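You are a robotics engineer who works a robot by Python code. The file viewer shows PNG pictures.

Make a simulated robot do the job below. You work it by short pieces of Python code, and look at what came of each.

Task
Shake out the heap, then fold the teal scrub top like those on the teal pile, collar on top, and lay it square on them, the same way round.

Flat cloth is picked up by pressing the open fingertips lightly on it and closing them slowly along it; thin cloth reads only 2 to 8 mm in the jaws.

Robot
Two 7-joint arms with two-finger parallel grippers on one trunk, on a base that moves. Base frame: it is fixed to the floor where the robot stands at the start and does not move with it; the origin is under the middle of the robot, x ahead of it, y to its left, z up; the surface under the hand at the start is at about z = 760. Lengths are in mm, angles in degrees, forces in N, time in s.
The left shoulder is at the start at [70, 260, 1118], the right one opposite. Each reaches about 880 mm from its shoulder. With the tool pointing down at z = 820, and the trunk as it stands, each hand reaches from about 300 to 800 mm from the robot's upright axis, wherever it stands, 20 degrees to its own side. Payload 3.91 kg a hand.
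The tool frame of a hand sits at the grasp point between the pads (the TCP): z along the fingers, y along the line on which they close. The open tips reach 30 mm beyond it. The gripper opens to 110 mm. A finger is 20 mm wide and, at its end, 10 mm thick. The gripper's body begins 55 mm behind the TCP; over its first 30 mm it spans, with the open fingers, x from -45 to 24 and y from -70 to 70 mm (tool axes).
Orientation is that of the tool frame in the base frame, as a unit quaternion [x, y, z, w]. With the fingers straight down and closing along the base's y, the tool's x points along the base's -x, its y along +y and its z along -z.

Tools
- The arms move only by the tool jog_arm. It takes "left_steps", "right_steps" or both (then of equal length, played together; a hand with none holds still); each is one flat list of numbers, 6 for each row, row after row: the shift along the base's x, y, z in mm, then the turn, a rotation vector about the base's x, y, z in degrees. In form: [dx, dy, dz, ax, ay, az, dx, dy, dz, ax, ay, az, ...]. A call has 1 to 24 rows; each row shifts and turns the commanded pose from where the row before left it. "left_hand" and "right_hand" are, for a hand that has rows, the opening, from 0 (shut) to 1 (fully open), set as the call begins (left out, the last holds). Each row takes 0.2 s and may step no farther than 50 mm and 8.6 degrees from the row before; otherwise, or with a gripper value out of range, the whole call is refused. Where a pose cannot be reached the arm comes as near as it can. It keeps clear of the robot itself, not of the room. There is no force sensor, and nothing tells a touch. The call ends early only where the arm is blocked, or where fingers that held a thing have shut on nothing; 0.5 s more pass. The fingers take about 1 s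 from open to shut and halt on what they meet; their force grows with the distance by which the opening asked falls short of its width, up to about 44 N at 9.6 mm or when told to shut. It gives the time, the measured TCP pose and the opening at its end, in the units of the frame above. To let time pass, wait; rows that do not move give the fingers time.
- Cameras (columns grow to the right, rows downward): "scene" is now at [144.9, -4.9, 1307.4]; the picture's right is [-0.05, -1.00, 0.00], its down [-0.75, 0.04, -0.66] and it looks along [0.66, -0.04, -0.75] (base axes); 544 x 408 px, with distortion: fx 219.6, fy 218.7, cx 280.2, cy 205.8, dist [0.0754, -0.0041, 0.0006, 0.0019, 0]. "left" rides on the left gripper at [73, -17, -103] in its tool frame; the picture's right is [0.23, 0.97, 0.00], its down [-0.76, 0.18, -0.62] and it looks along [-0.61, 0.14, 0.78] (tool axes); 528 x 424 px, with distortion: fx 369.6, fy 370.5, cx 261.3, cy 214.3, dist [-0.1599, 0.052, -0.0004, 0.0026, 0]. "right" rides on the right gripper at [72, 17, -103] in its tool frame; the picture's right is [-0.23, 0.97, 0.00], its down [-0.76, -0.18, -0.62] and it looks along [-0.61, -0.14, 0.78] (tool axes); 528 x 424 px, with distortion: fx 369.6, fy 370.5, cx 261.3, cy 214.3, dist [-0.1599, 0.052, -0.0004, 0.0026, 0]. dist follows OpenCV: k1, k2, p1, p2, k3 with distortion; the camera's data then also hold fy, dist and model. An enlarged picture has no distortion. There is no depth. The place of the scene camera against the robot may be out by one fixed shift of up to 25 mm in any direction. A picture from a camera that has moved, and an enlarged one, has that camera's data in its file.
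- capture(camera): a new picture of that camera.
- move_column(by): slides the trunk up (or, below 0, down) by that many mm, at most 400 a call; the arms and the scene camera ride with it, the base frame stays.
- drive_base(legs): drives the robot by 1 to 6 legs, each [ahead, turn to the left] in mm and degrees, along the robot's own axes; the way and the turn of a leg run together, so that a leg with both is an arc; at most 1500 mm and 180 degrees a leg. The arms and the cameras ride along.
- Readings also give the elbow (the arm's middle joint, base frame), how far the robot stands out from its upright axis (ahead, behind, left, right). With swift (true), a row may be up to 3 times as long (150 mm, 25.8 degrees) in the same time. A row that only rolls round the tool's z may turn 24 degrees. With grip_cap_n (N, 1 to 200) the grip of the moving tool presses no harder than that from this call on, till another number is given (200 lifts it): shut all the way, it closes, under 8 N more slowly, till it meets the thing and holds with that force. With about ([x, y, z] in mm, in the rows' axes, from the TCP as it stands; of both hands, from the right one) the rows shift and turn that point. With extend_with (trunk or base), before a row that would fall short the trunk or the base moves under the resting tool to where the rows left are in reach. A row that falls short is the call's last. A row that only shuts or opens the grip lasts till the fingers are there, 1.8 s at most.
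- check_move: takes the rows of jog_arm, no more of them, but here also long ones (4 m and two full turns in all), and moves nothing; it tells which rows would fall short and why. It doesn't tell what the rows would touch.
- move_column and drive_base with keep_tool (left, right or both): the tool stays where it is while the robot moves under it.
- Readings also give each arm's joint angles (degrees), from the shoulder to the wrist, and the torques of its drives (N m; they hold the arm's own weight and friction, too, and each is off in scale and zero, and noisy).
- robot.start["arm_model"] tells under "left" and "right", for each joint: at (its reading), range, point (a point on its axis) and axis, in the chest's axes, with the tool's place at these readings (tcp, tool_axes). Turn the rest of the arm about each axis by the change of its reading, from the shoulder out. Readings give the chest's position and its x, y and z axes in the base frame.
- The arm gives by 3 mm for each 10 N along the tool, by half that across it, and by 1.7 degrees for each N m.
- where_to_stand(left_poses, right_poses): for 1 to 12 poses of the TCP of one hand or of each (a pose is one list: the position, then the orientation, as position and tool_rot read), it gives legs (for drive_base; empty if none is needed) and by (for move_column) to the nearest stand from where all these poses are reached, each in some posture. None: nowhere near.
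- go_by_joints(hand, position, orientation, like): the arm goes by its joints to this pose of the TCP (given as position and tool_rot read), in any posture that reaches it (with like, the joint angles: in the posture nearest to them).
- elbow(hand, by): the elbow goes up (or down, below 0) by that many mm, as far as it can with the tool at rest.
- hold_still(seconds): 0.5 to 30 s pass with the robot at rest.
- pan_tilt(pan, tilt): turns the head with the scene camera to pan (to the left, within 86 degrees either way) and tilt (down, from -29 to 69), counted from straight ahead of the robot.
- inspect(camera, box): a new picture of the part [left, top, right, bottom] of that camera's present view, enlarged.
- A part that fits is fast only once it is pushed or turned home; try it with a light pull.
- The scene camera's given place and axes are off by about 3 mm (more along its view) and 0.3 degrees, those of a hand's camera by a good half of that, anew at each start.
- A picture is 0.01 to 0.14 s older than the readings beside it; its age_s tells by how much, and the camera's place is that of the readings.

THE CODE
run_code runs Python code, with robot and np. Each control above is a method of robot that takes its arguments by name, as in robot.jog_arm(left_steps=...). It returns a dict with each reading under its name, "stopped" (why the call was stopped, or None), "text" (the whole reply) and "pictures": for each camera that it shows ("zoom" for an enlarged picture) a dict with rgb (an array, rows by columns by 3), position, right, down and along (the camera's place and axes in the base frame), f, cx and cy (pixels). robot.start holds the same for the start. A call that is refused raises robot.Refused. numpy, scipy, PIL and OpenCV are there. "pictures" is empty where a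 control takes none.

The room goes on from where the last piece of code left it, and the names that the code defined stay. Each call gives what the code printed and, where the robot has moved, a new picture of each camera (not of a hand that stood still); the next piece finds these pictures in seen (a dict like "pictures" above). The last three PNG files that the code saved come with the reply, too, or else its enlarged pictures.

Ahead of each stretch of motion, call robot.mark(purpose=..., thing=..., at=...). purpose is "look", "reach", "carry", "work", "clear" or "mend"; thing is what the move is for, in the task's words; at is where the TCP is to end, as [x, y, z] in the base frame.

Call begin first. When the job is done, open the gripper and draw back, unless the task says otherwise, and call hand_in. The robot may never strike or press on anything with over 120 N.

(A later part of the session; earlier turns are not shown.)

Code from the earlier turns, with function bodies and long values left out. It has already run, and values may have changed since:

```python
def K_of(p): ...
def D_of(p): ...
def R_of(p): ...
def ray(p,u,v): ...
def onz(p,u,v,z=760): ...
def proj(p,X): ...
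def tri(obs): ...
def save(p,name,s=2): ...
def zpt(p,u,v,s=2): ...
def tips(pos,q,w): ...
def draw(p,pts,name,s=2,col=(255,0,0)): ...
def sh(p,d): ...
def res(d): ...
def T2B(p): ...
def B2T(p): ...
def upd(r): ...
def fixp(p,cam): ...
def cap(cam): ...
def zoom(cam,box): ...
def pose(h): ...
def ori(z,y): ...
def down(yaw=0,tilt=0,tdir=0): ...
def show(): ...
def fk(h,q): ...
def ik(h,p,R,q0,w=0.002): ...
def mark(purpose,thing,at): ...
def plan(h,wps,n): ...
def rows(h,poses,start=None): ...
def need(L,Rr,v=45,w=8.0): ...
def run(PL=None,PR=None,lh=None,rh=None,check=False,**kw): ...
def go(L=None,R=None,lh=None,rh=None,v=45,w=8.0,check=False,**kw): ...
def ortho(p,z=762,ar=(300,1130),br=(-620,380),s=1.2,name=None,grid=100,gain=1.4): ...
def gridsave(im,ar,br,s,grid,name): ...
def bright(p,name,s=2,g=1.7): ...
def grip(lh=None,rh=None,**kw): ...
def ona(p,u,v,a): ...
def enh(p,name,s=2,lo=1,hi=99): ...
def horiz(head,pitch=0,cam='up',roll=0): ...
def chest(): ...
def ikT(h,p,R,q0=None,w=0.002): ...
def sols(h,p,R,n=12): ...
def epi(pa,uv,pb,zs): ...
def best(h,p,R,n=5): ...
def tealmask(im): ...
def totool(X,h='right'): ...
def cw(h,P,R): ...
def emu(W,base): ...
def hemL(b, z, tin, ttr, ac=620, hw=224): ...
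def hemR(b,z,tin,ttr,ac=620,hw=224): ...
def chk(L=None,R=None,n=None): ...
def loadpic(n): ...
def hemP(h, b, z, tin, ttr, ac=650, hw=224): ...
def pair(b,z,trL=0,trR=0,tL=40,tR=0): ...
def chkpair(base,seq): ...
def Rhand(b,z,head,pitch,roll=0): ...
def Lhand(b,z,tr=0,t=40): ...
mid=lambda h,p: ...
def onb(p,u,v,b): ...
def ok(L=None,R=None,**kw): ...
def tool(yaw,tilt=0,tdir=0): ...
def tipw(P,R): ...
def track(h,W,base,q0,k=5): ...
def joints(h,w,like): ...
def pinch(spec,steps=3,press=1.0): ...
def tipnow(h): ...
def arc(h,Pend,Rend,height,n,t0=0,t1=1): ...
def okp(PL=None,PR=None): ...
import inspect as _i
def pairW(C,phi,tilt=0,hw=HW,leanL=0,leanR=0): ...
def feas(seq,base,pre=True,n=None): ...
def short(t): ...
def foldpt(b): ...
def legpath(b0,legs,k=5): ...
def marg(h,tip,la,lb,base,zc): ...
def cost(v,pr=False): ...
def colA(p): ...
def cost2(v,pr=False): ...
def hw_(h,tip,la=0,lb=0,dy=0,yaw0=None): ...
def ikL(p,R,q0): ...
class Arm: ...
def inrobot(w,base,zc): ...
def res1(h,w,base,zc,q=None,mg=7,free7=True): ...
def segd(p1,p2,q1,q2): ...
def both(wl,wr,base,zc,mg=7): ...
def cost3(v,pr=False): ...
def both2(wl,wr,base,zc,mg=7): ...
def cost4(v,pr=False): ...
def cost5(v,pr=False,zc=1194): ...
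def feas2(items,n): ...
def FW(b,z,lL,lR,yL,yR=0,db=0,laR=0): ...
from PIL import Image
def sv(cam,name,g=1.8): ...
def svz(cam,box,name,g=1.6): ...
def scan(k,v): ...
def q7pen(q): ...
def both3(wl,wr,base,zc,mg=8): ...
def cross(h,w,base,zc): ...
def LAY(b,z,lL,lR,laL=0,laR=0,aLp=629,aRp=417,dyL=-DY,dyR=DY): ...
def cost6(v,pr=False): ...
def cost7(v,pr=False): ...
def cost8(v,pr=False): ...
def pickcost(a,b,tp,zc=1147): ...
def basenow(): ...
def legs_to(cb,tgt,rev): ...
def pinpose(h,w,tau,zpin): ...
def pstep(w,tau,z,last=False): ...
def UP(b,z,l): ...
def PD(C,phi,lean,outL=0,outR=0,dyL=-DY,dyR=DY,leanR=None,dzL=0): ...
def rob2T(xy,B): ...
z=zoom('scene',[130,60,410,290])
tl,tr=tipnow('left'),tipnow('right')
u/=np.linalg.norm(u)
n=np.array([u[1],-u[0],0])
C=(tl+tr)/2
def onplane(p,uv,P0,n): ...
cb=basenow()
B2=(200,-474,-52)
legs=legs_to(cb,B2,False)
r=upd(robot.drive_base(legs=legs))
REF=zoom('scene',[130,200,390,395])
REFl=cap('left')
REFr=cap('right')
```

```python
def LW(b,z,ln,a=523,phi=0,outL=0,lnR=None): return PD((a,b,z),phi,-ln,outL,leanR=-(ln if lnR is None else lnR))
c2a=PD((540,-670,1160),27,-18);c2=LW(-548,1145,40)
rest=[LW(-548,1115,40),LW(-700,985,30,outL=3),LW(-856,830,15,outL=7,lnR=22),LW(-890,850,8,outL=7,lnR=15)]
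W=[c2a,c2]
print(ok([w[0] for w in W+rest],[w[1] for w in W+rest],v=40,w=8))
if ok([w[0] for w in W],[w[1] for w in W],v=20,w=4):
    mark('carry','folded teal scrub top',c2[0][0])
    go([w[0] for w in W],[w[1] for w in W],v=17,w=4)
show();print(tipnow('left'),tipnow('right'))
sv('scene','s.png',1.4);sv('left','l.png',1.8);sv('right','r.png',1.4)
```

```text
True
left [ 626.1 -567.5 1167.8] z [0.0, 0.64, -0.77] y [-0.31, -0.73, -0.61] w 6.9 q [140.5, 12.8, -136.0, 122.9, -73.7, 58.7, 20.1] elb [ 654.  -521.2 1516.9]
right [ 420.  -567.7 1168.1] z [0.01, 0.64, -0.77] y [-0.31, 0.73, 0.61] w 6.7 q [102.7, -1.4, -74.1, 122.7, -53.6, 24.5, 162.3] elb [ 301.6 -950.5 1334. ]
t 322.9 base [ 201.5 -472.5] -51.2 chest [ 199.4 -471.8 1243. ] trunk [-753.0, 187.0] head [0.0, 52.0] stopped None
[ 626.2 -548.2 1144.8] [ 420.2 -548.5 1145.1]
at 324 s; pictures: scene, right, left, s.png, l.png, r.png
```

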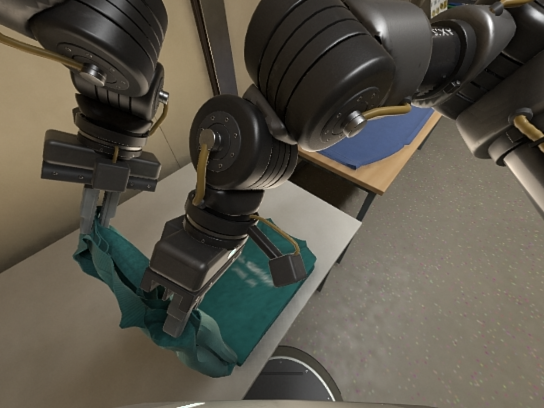

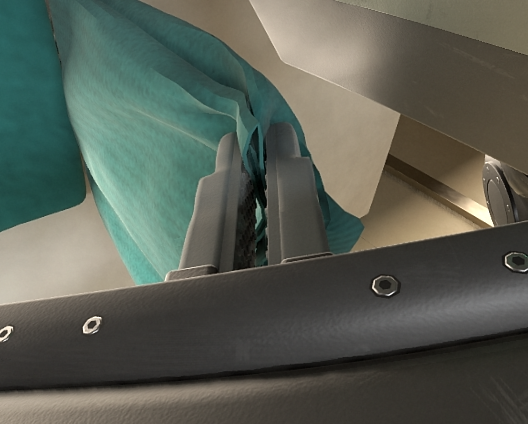

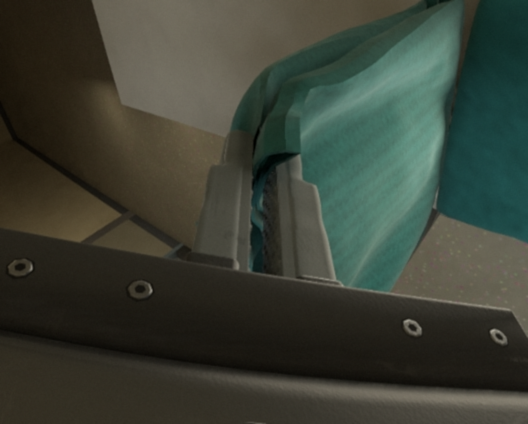

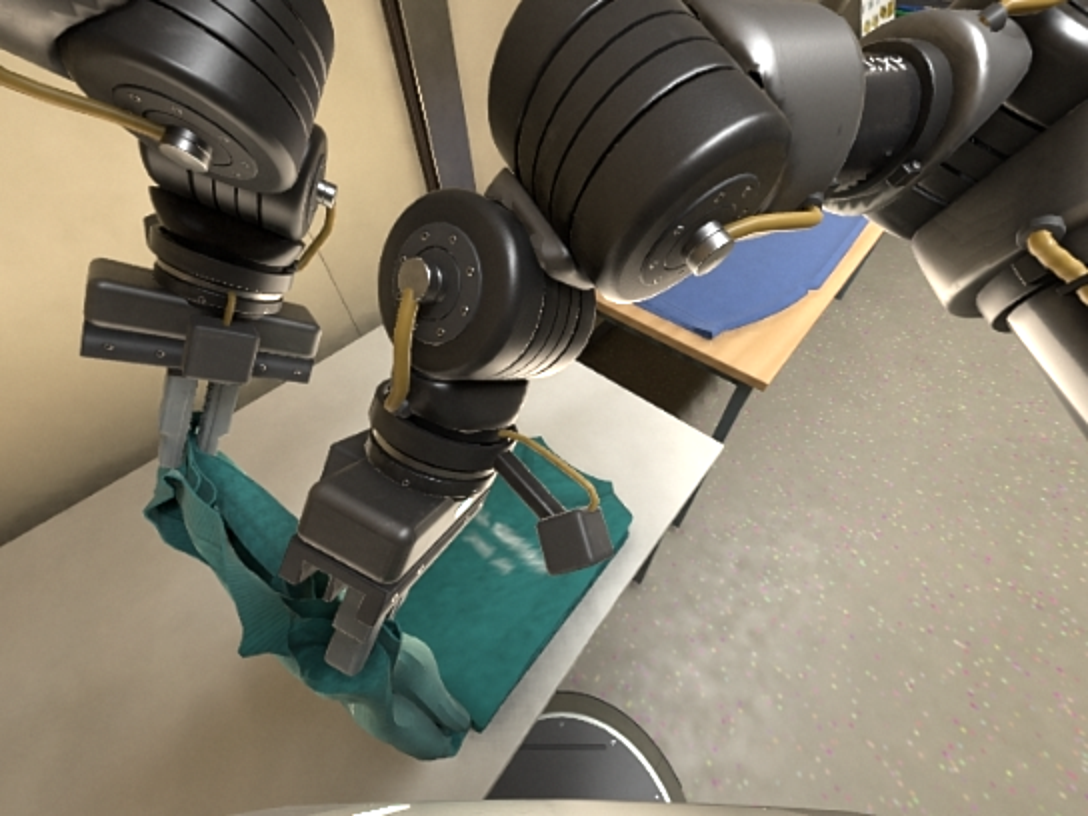

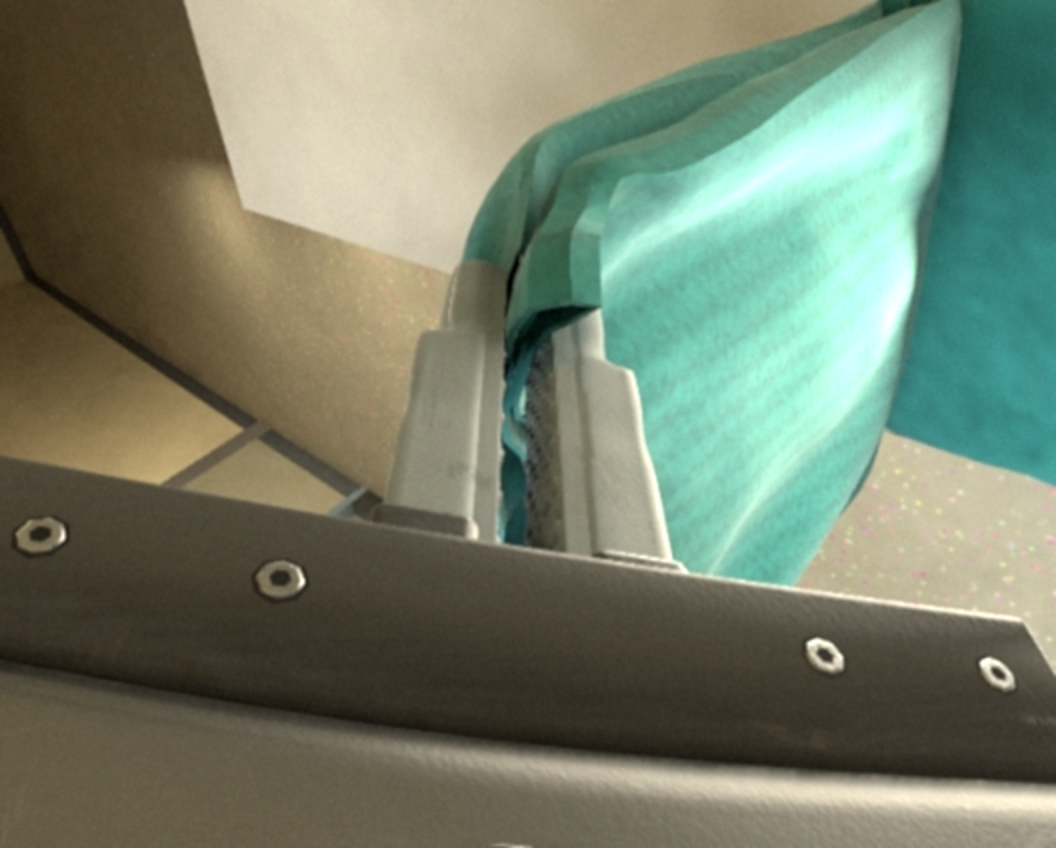

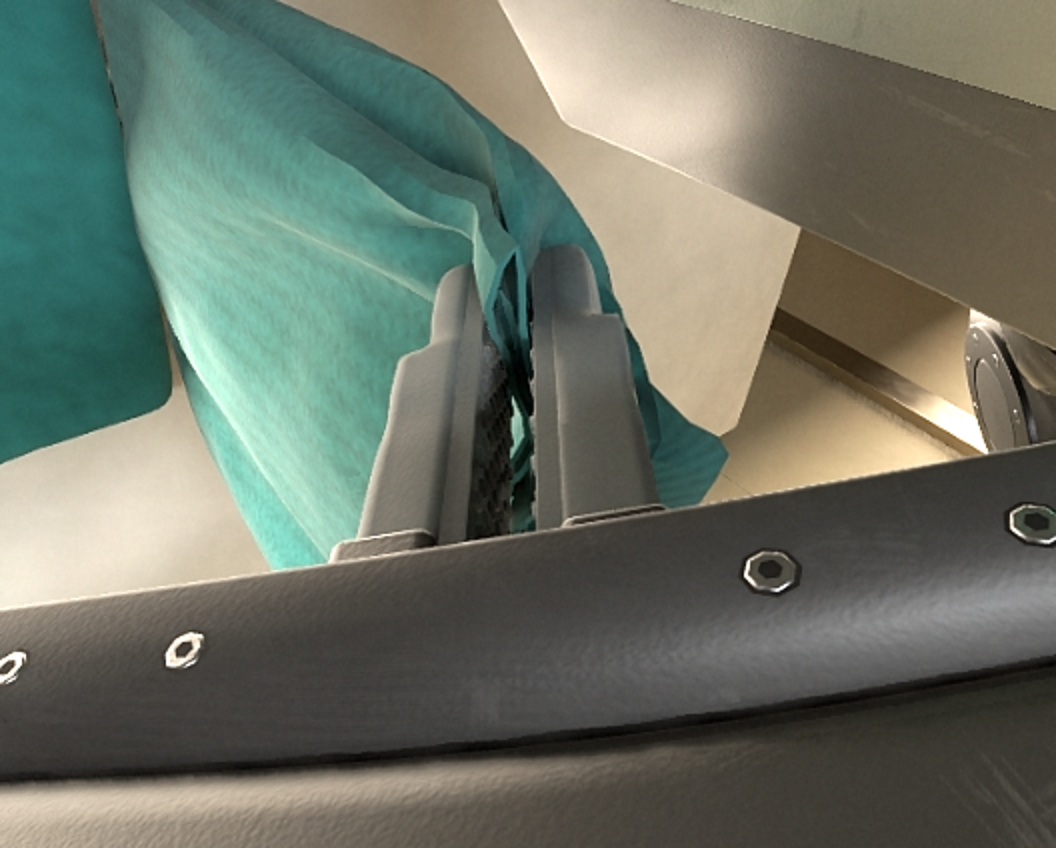

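```python
pl=cap('left');pr=cap('right');ps=zoom('scene',[150,280,300,395])
ortho(pl,842,(340,720),(-640,-440),2.4,'o1.png',20,1.8)
ortho(pr,842,(340,720),(-640,-440),2.4,'o2.png',20,1.3)
ortho(ps,842,(340,720),(-640,-440),2.4,'z1.png',20,1.6)
im=np.hstack([np.array(Image.open(n).convert('RGB')) for n in('o1.png','o2.png','z1.png')]);Image.fromarray(im).save('a.png')
print(pl['position'],pr['position'],ps['position'])
svz('scene',[170,310,280,392],'s.png',1.8)
```

```text
[ 699.9 -639.5 1242. ] [ 346.3 -639.4 1243.1] [ 294.6 -585.1 1437.5]
at 324 s; pictures: z1.png, a.png, s.png
```

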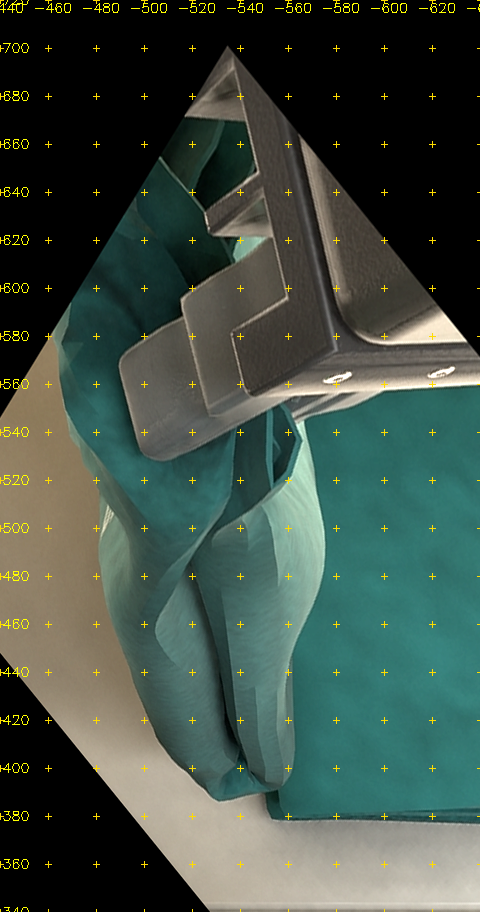

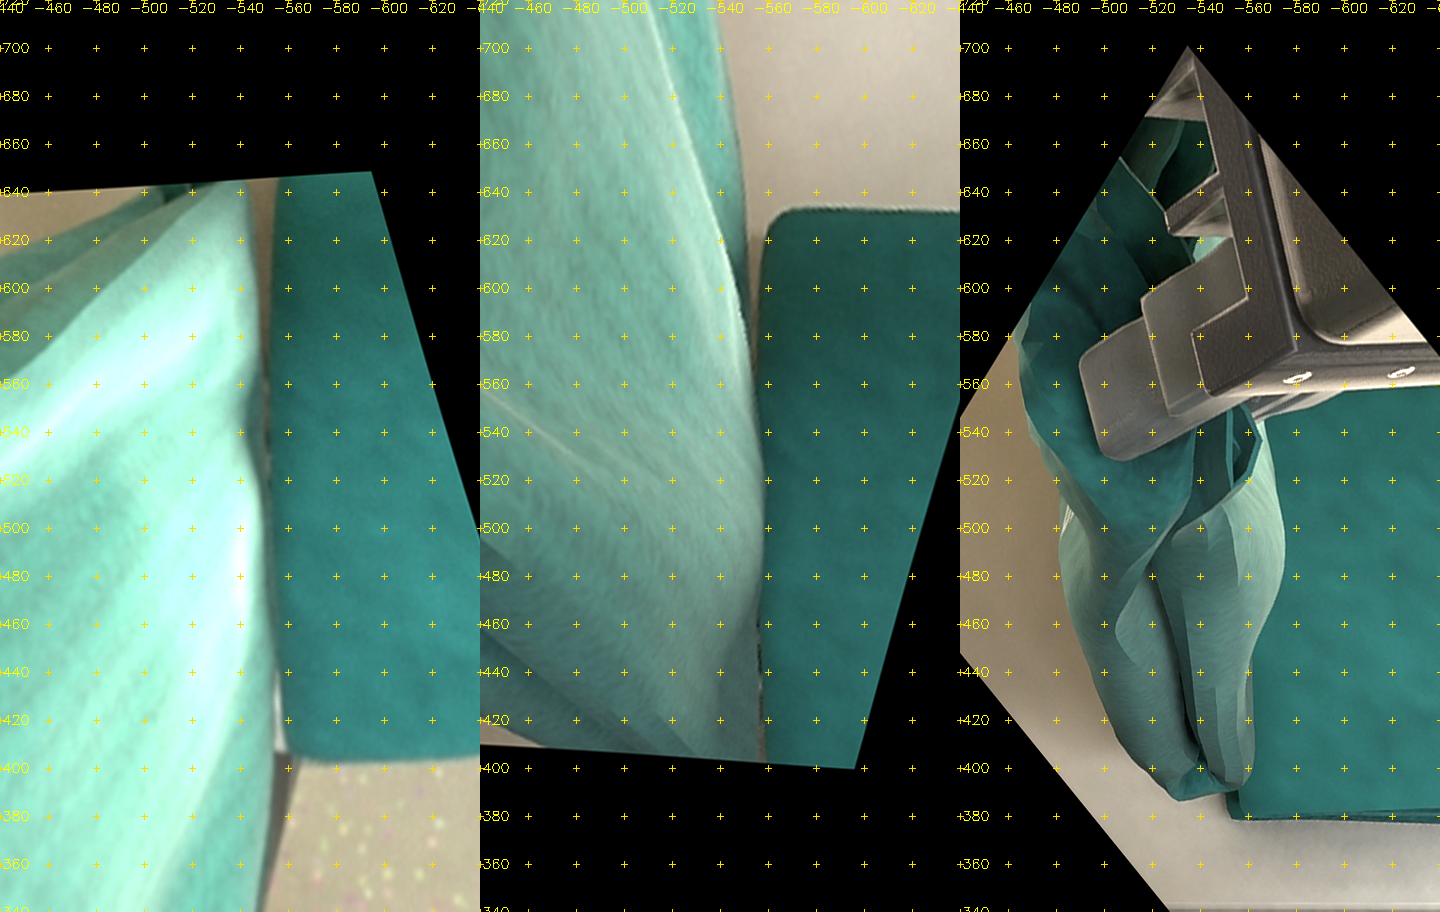

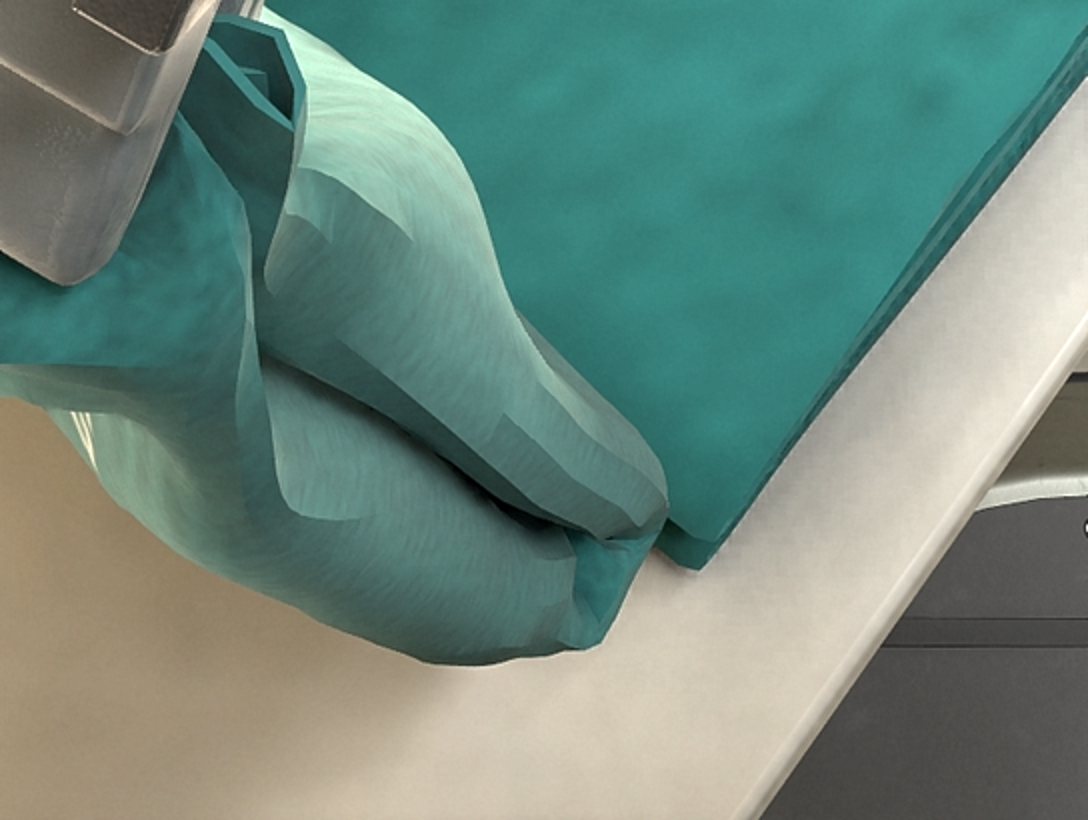

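```python
W=[LW(-553,1118,40,521,-1.5),LW(-578,1101,39,521,-1.5),LW(-630,1060,36,521.5,-1),LW(-690,1003,32,522,-0.5,outL=2)]
if ok([w[0] for w in W],[w[1] for w in W],v=14,w=3):
    mark('carry','folded teal scrub top',LW(-856,830,15)[0][0])
    go([w[0] for w in W],[w[1] for w in W],v=13,w=3)
show();print(tipnow('left'),tipnow('right'))
ps=zoom('scene',[130,200,390,395]);ortho(ps,825,(340,720),(-800,-480),2.4,'o1.png',20,1.5)
svz('scene',[130,200,390,395],'s.png',1.6)
```

```text
left [ 623.3 -706.5 1027.9] z [0.03, 0.53, -0.85] y [-0.31, -0.8, -0.51] w 6.9 q [119.0, 0.2, -137.4, 98.5, -66.8, 45.9, 23.0] elb [ 645.6 -640.9 1405. ]
right [ 419.5 -705.6 1027.2] z [0.0, 0.53, -0.85] y [-0.3, 0.81, 0.51] w 6.7 q [93.7, 11.6, -91.6, 119.2, -59.4, 19.4, 134.9] elb [  242.4 -1011.2  1265.1]
t 328.1 base [ 201.5 -472.5] -51.2 chest [ 199.7 -471.9 1241.7] trunk [-753.0, 187.0] head [0.0, 52.0] stopped None
[ 624.3 -690.7 1002.4] [ 419.6 -689.7 1001.8]
at 328 s; pictures: scene, right, left, o1.png, s.png
```

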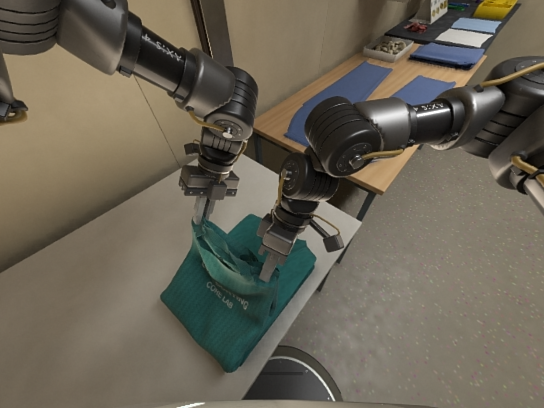

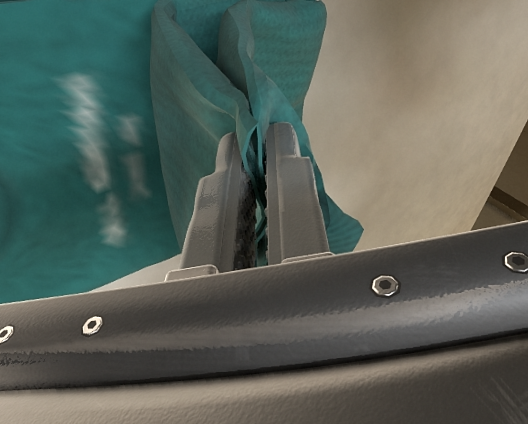

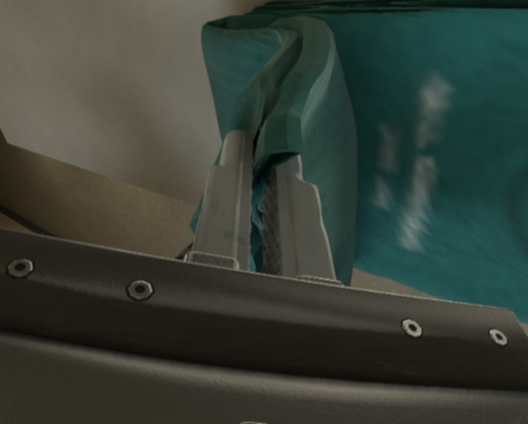

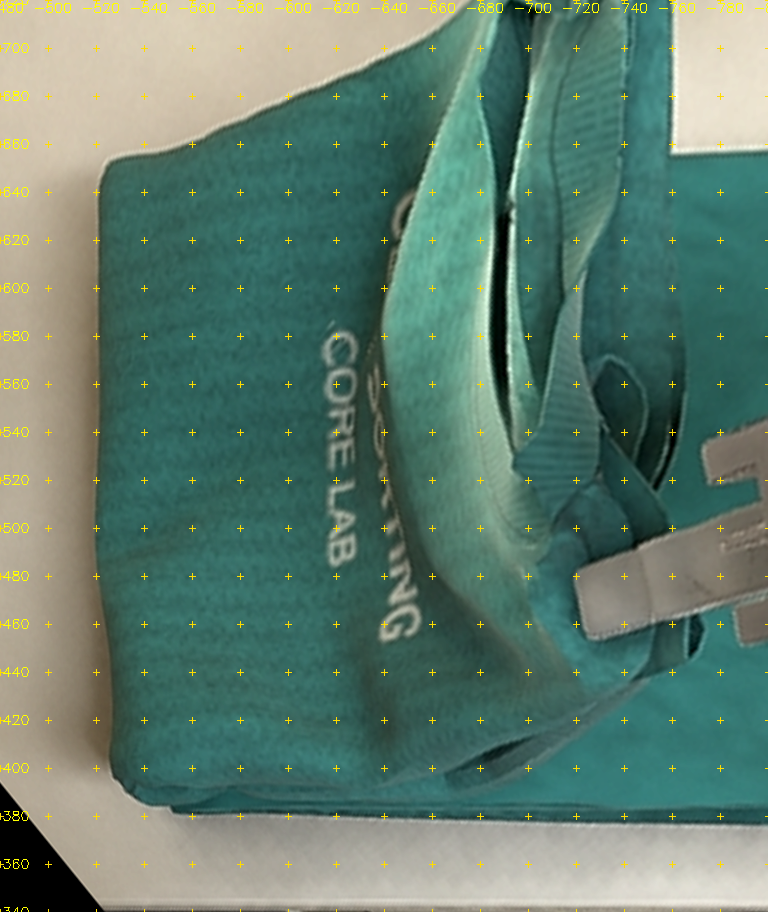

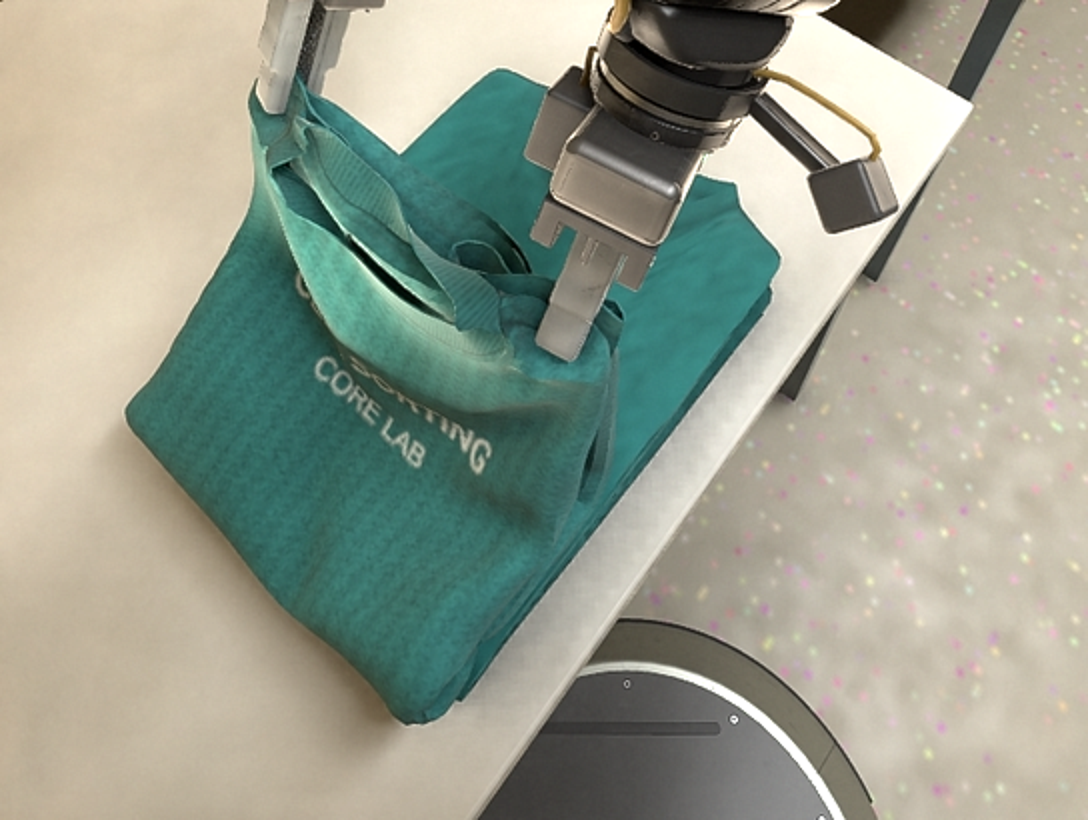

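```python
W=[LW(-765,998,29,522,-0.3,outL=4)]
if ok([w[0] for w in W],[w[1] for w in W],v=12,w=3):
    go([w[0] for w in W],[w[1] for w in W],v=11,w=3)
show();print(tipnow('left'),tipnow('right'))
ps=zoom('scene',[130,200,390,395]);ortho(ps,825,(340,720),(-930,-480),2.4,'o1.png',20,1.5)
svz('scene',[130,200,390,395],'s.png',1.6)
```

```text
left [ 622.3 -781.2 1023.7] z [0.06, 0.49, -0.87] y [-0.3, -0.82, -0.48] w 6.9 q [115.1, -9.3, -140.3, 79.4, -71.2, 50.9, 13.3] elb [ 600.1 -681.5 1378. ]
right [ 419.2 -779.4 1025. ] z [-0.0, 0.49, -0.87] y [-0.31, 0.83, 0.46] w 6.7 q [96.1, 17.2, -94.6, 113.3, -63.2, 24.2, 122.4] elb [  208.8 -1028.6  1280. ]
t 330.2 base [ 201.5 -472.5] -51.2 chest [ 199.5 -472.5 1243.1] trunk [-753.0, 187.0] head [0.0, 52.0] stopped None
[ 624.1 -766.5  997.6] [ 419.1 -764.8  998.8]
at 331 s; pictures: scene, right, left, o1.png, s.png
```

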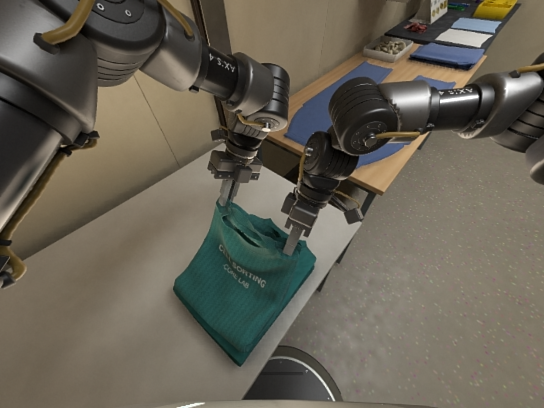

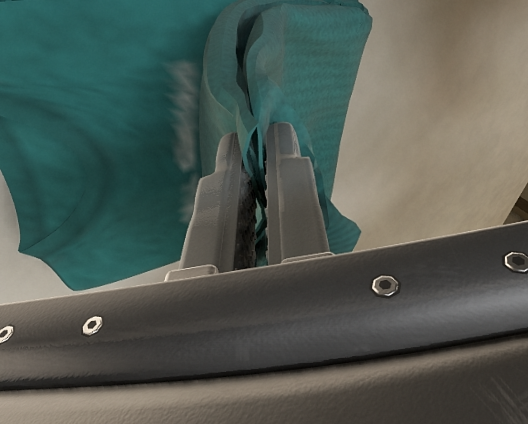

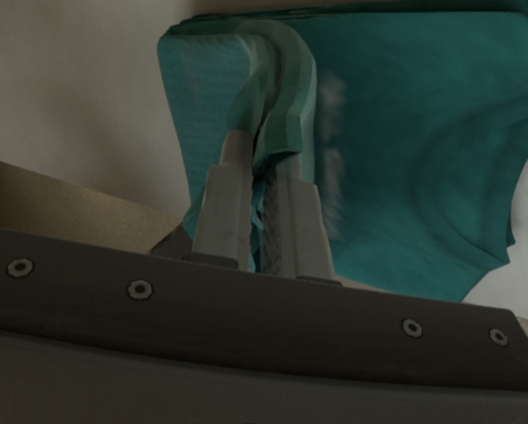

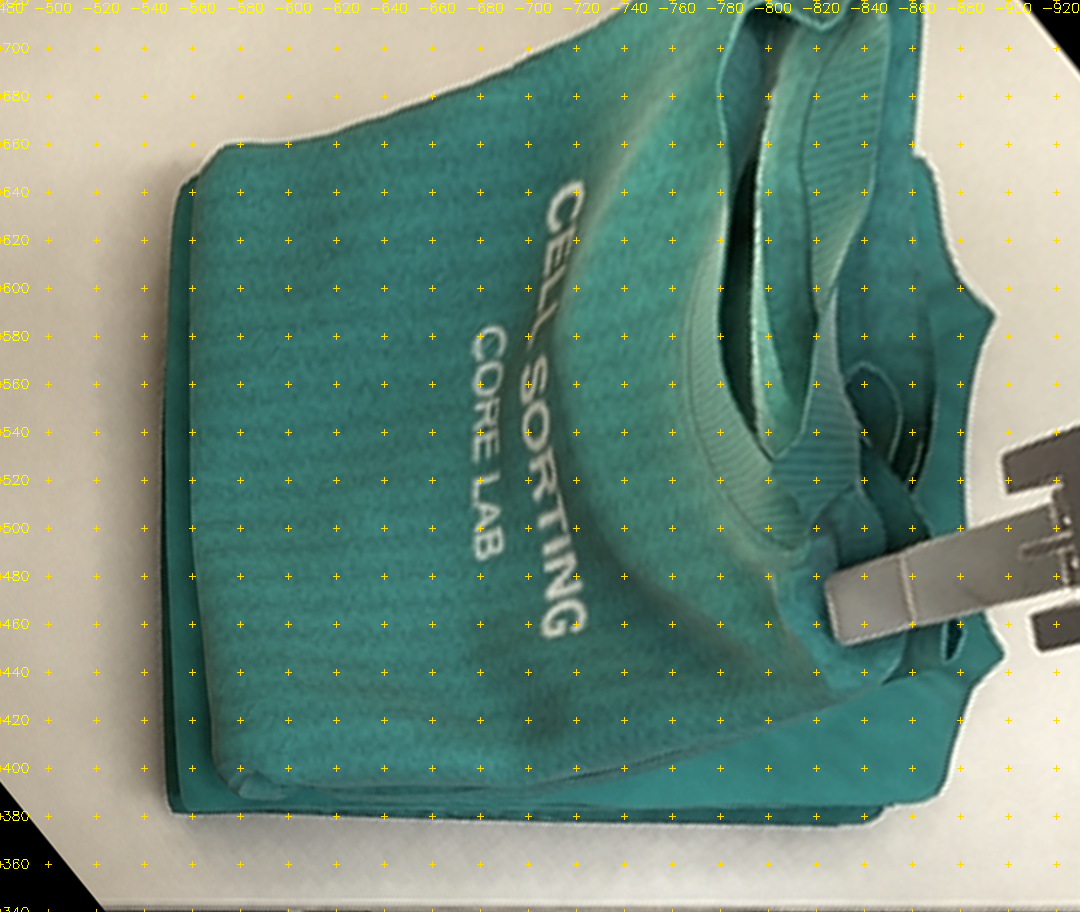

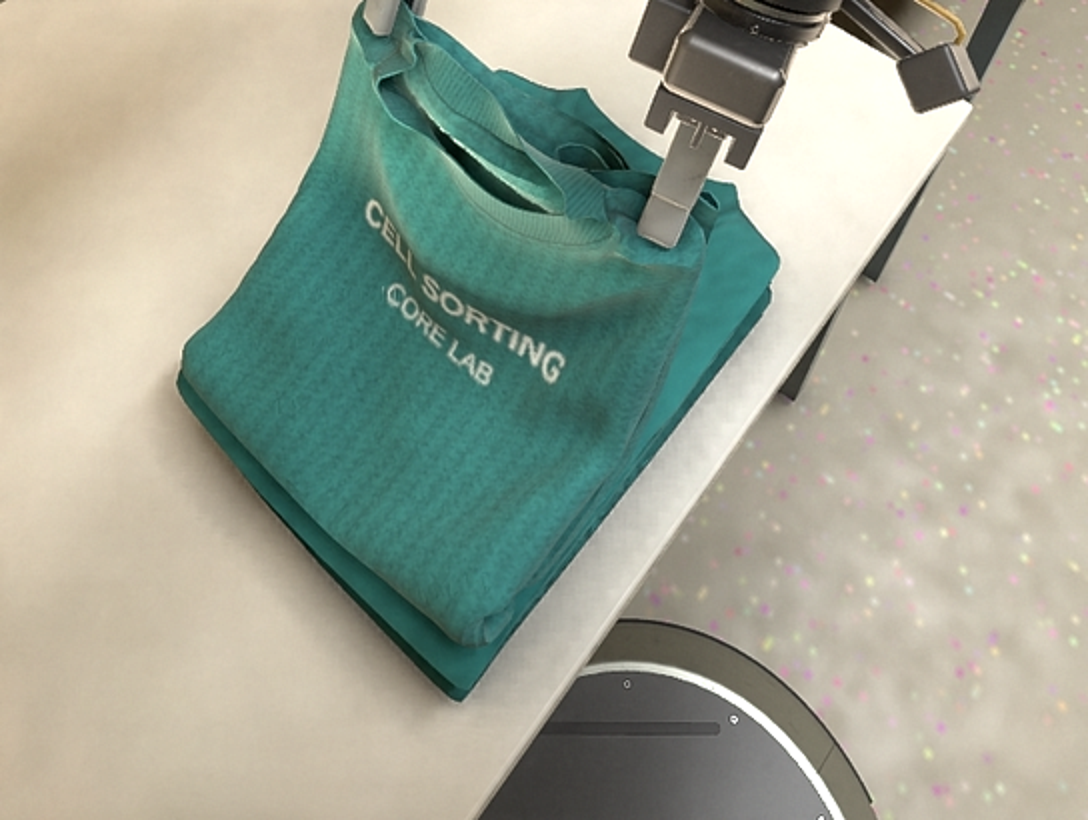

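```python
W=[LW(-800,935,25,522.5,0,outL=5,lnR=27),LW(-838,872,20,523,0,outL=6,lnR=25),LW(-853,842,17,523.5,0,outL=7,lnR=24)]
if ok([w[0] for w in W],[w[1] for w in W],v=14,w=3):
    go([w[0] for w in W],[w[1] for w in W],v=13,w=3)
show();print(tipnow('left'),tipnow('right'))
ps=zoom('scene',[130,200,390,395]);ortho(ps,830,(340,720),(-950,-500),2.4,'o1.png',20,1.5)
sv('left','l.png',1.9);sv('right','r.png',1.4)
```

```text
left [ 622.8 -861.1  872.1] z [0.12, 0.29, -0.95] y [-0.29, -0.9, -0.31] w 6.9 q [92.3, -14.6, -138.3, 52.9, -69.7, 32.2, 9.7] elb [ 584.2 -716.  1234. ]
right [ 420.7 -864.2  870.1] z [0.01, 0.41, -0.91] y [-0.31, 0.87, 0.38] w 6.7 q [84.9, 17.9, -108.5, 94.9, -59.5, 14.9, 98.6] elb [  203.5 -1030.6  1200. ]
t 334.3 base [ 201.5 -472.5] -51.2 chest [ 199.1 -471.5 1242.7] trunk [-753.0, 187.0] head [0.0, 52.0] stopped None
[ 626.6 -852.5  843.6] [ 420.9 -852.   842.7]
at 336 s; pictures: scene, right, left, o1.png, l.png, r.png
```

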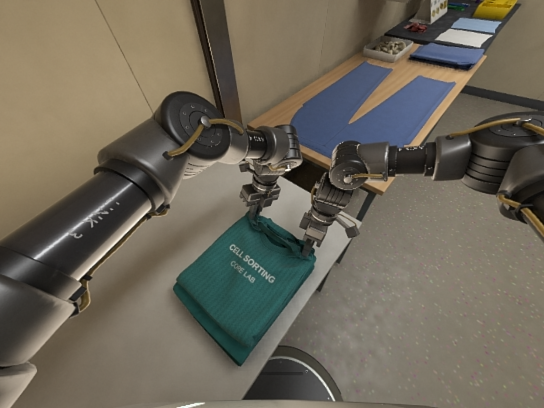

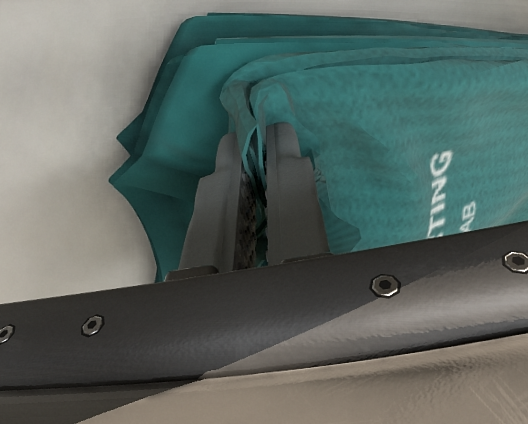

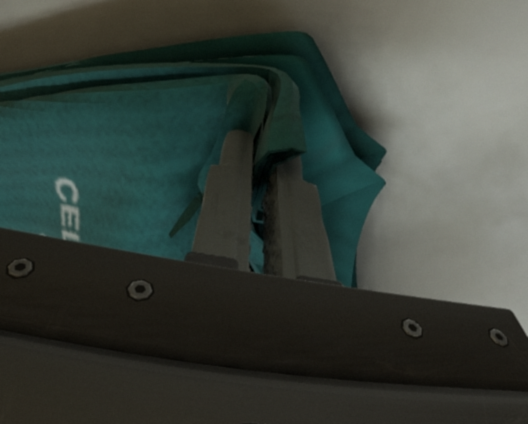

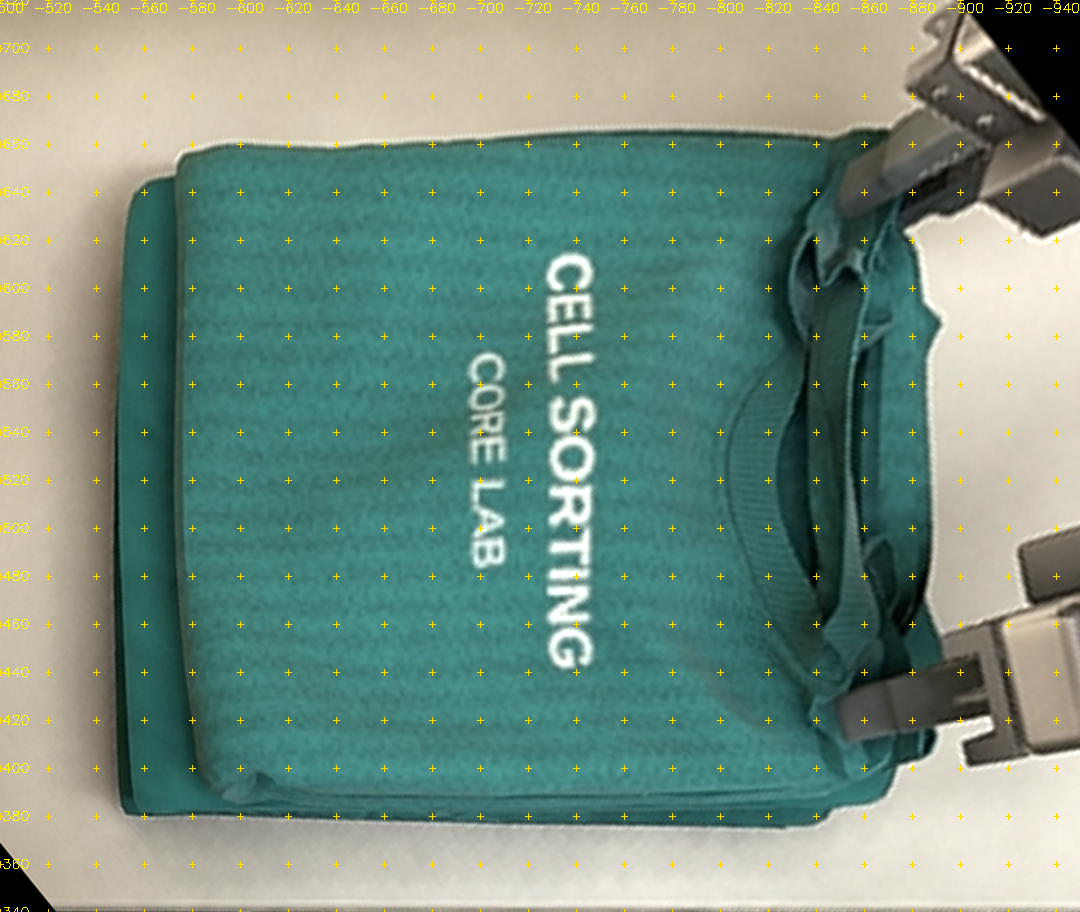

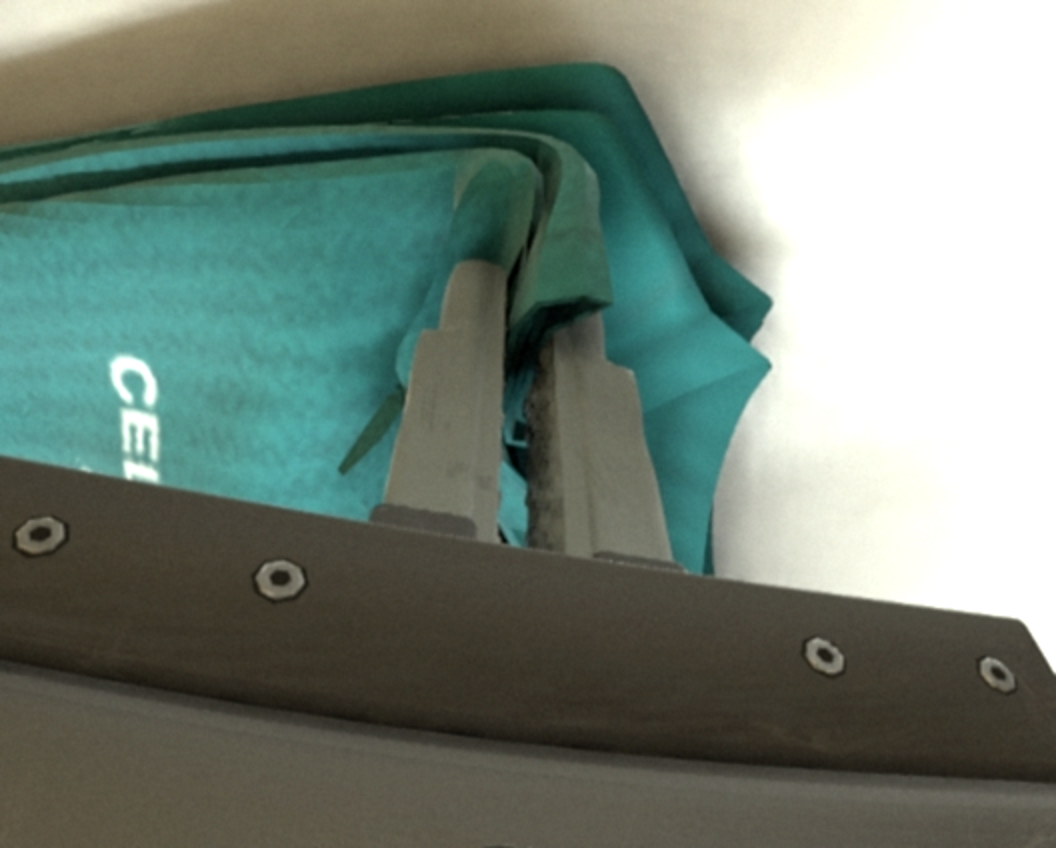

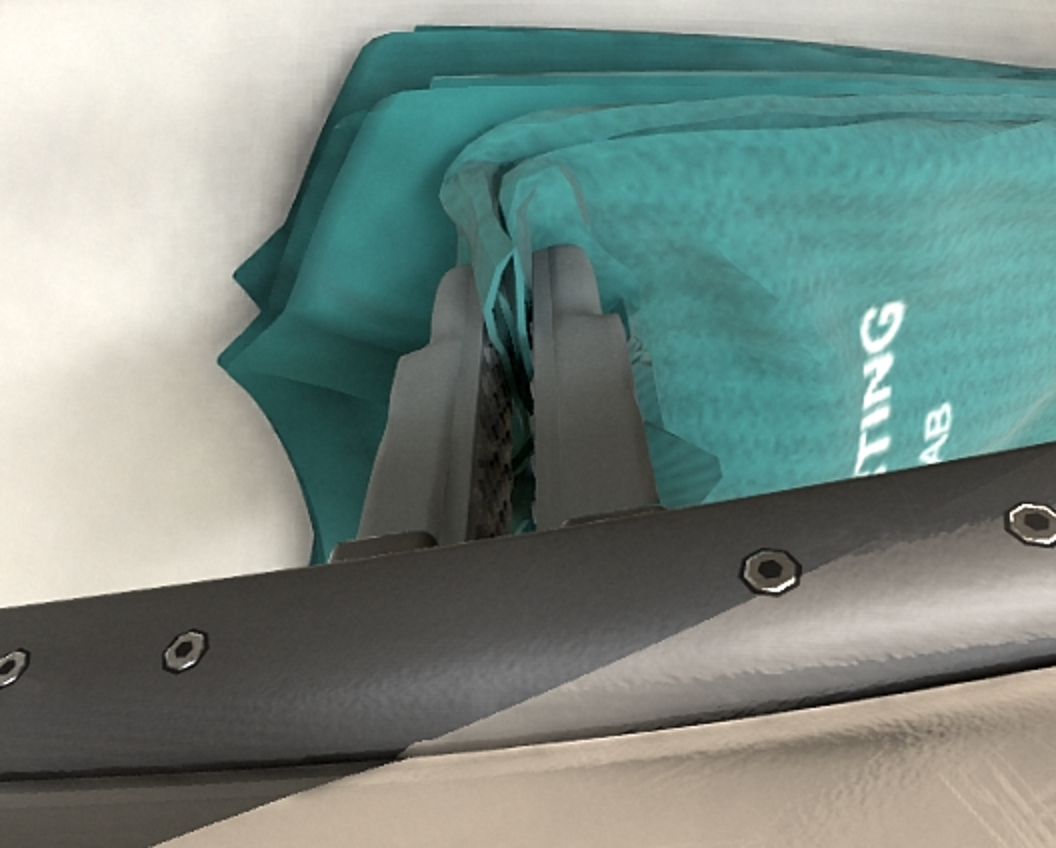

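```python
W=[LW(-810,895,22,522,0,outL=5,lnR=26),LW(-725,990,31,521,-0.5,outL=3),LW(-635,1070,37,520,-1),LW(-570,1128,40,519,-1.2),LW(-558,1136,40,519,-1.2)]
W2=[LW(-558,1118,40,518.5,-1.2),LW(-585,1101,39,518.5,-1.2),LW(-640,1060,36,518.5,-1.2),LW(-705,1005,33,519,-1.2,outL=2),LW(-738,999,31,519,-1.2,outL=3)]
if ok([w[0] for w in W+W2],[w[1] for w in W+W2],v=30,w=6):
    mark('mend','folded teal scrub top (fold edge 22 mm inside the pile)',W2[-1][0][0])
    go([w[0] for w in W],[w[1] for w in W],v=17,w=3.5)
    go([w[0] for w in W2],[w[1] for w in W2],v=12,w=3)
show();print(tipnow('left'),tipnow('right'))
ps=zoom('scene',[130,200,390,395]);ortho(ps,825,(340,720),(-930,-480),2.4,'o1.png',20,1.5)
svz('scene',[130,200,390,395],'s.png',1.6)
```

```text
left [ 619.9 -756.  1024.8] z [0.06, 0.51, -0.86] y [-0.32, -0.8, -0.5] w 6.9 q [116.6, -6.9, -139.6, 86.1, -69.3, 49.8, 16.0] elb [ 611.6 -671.4 1389. ]
right [ 414.8 -751.6 1025.2] z [0.01, 0.52, -0.85] y [-0.29, 0.82, 0.5] w 6.7 q [94.1, 16.6, -92.6, 116.7, -61.6, 22.1, 127.7] elb [  212.8 -1027.2  1268. ]
t 348.0 base [ 201.5 -472.5] -51.2 chest [ 199.4 -472.  1243.1] trunk [-753.0, 187.0] head [0.0, 52.0] stopped None
[ 621.6 -740.6  999.1] [ 415.  -736.   999.6]
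at 348 s; pictures: scene, right, left, o1.png, s.png
```

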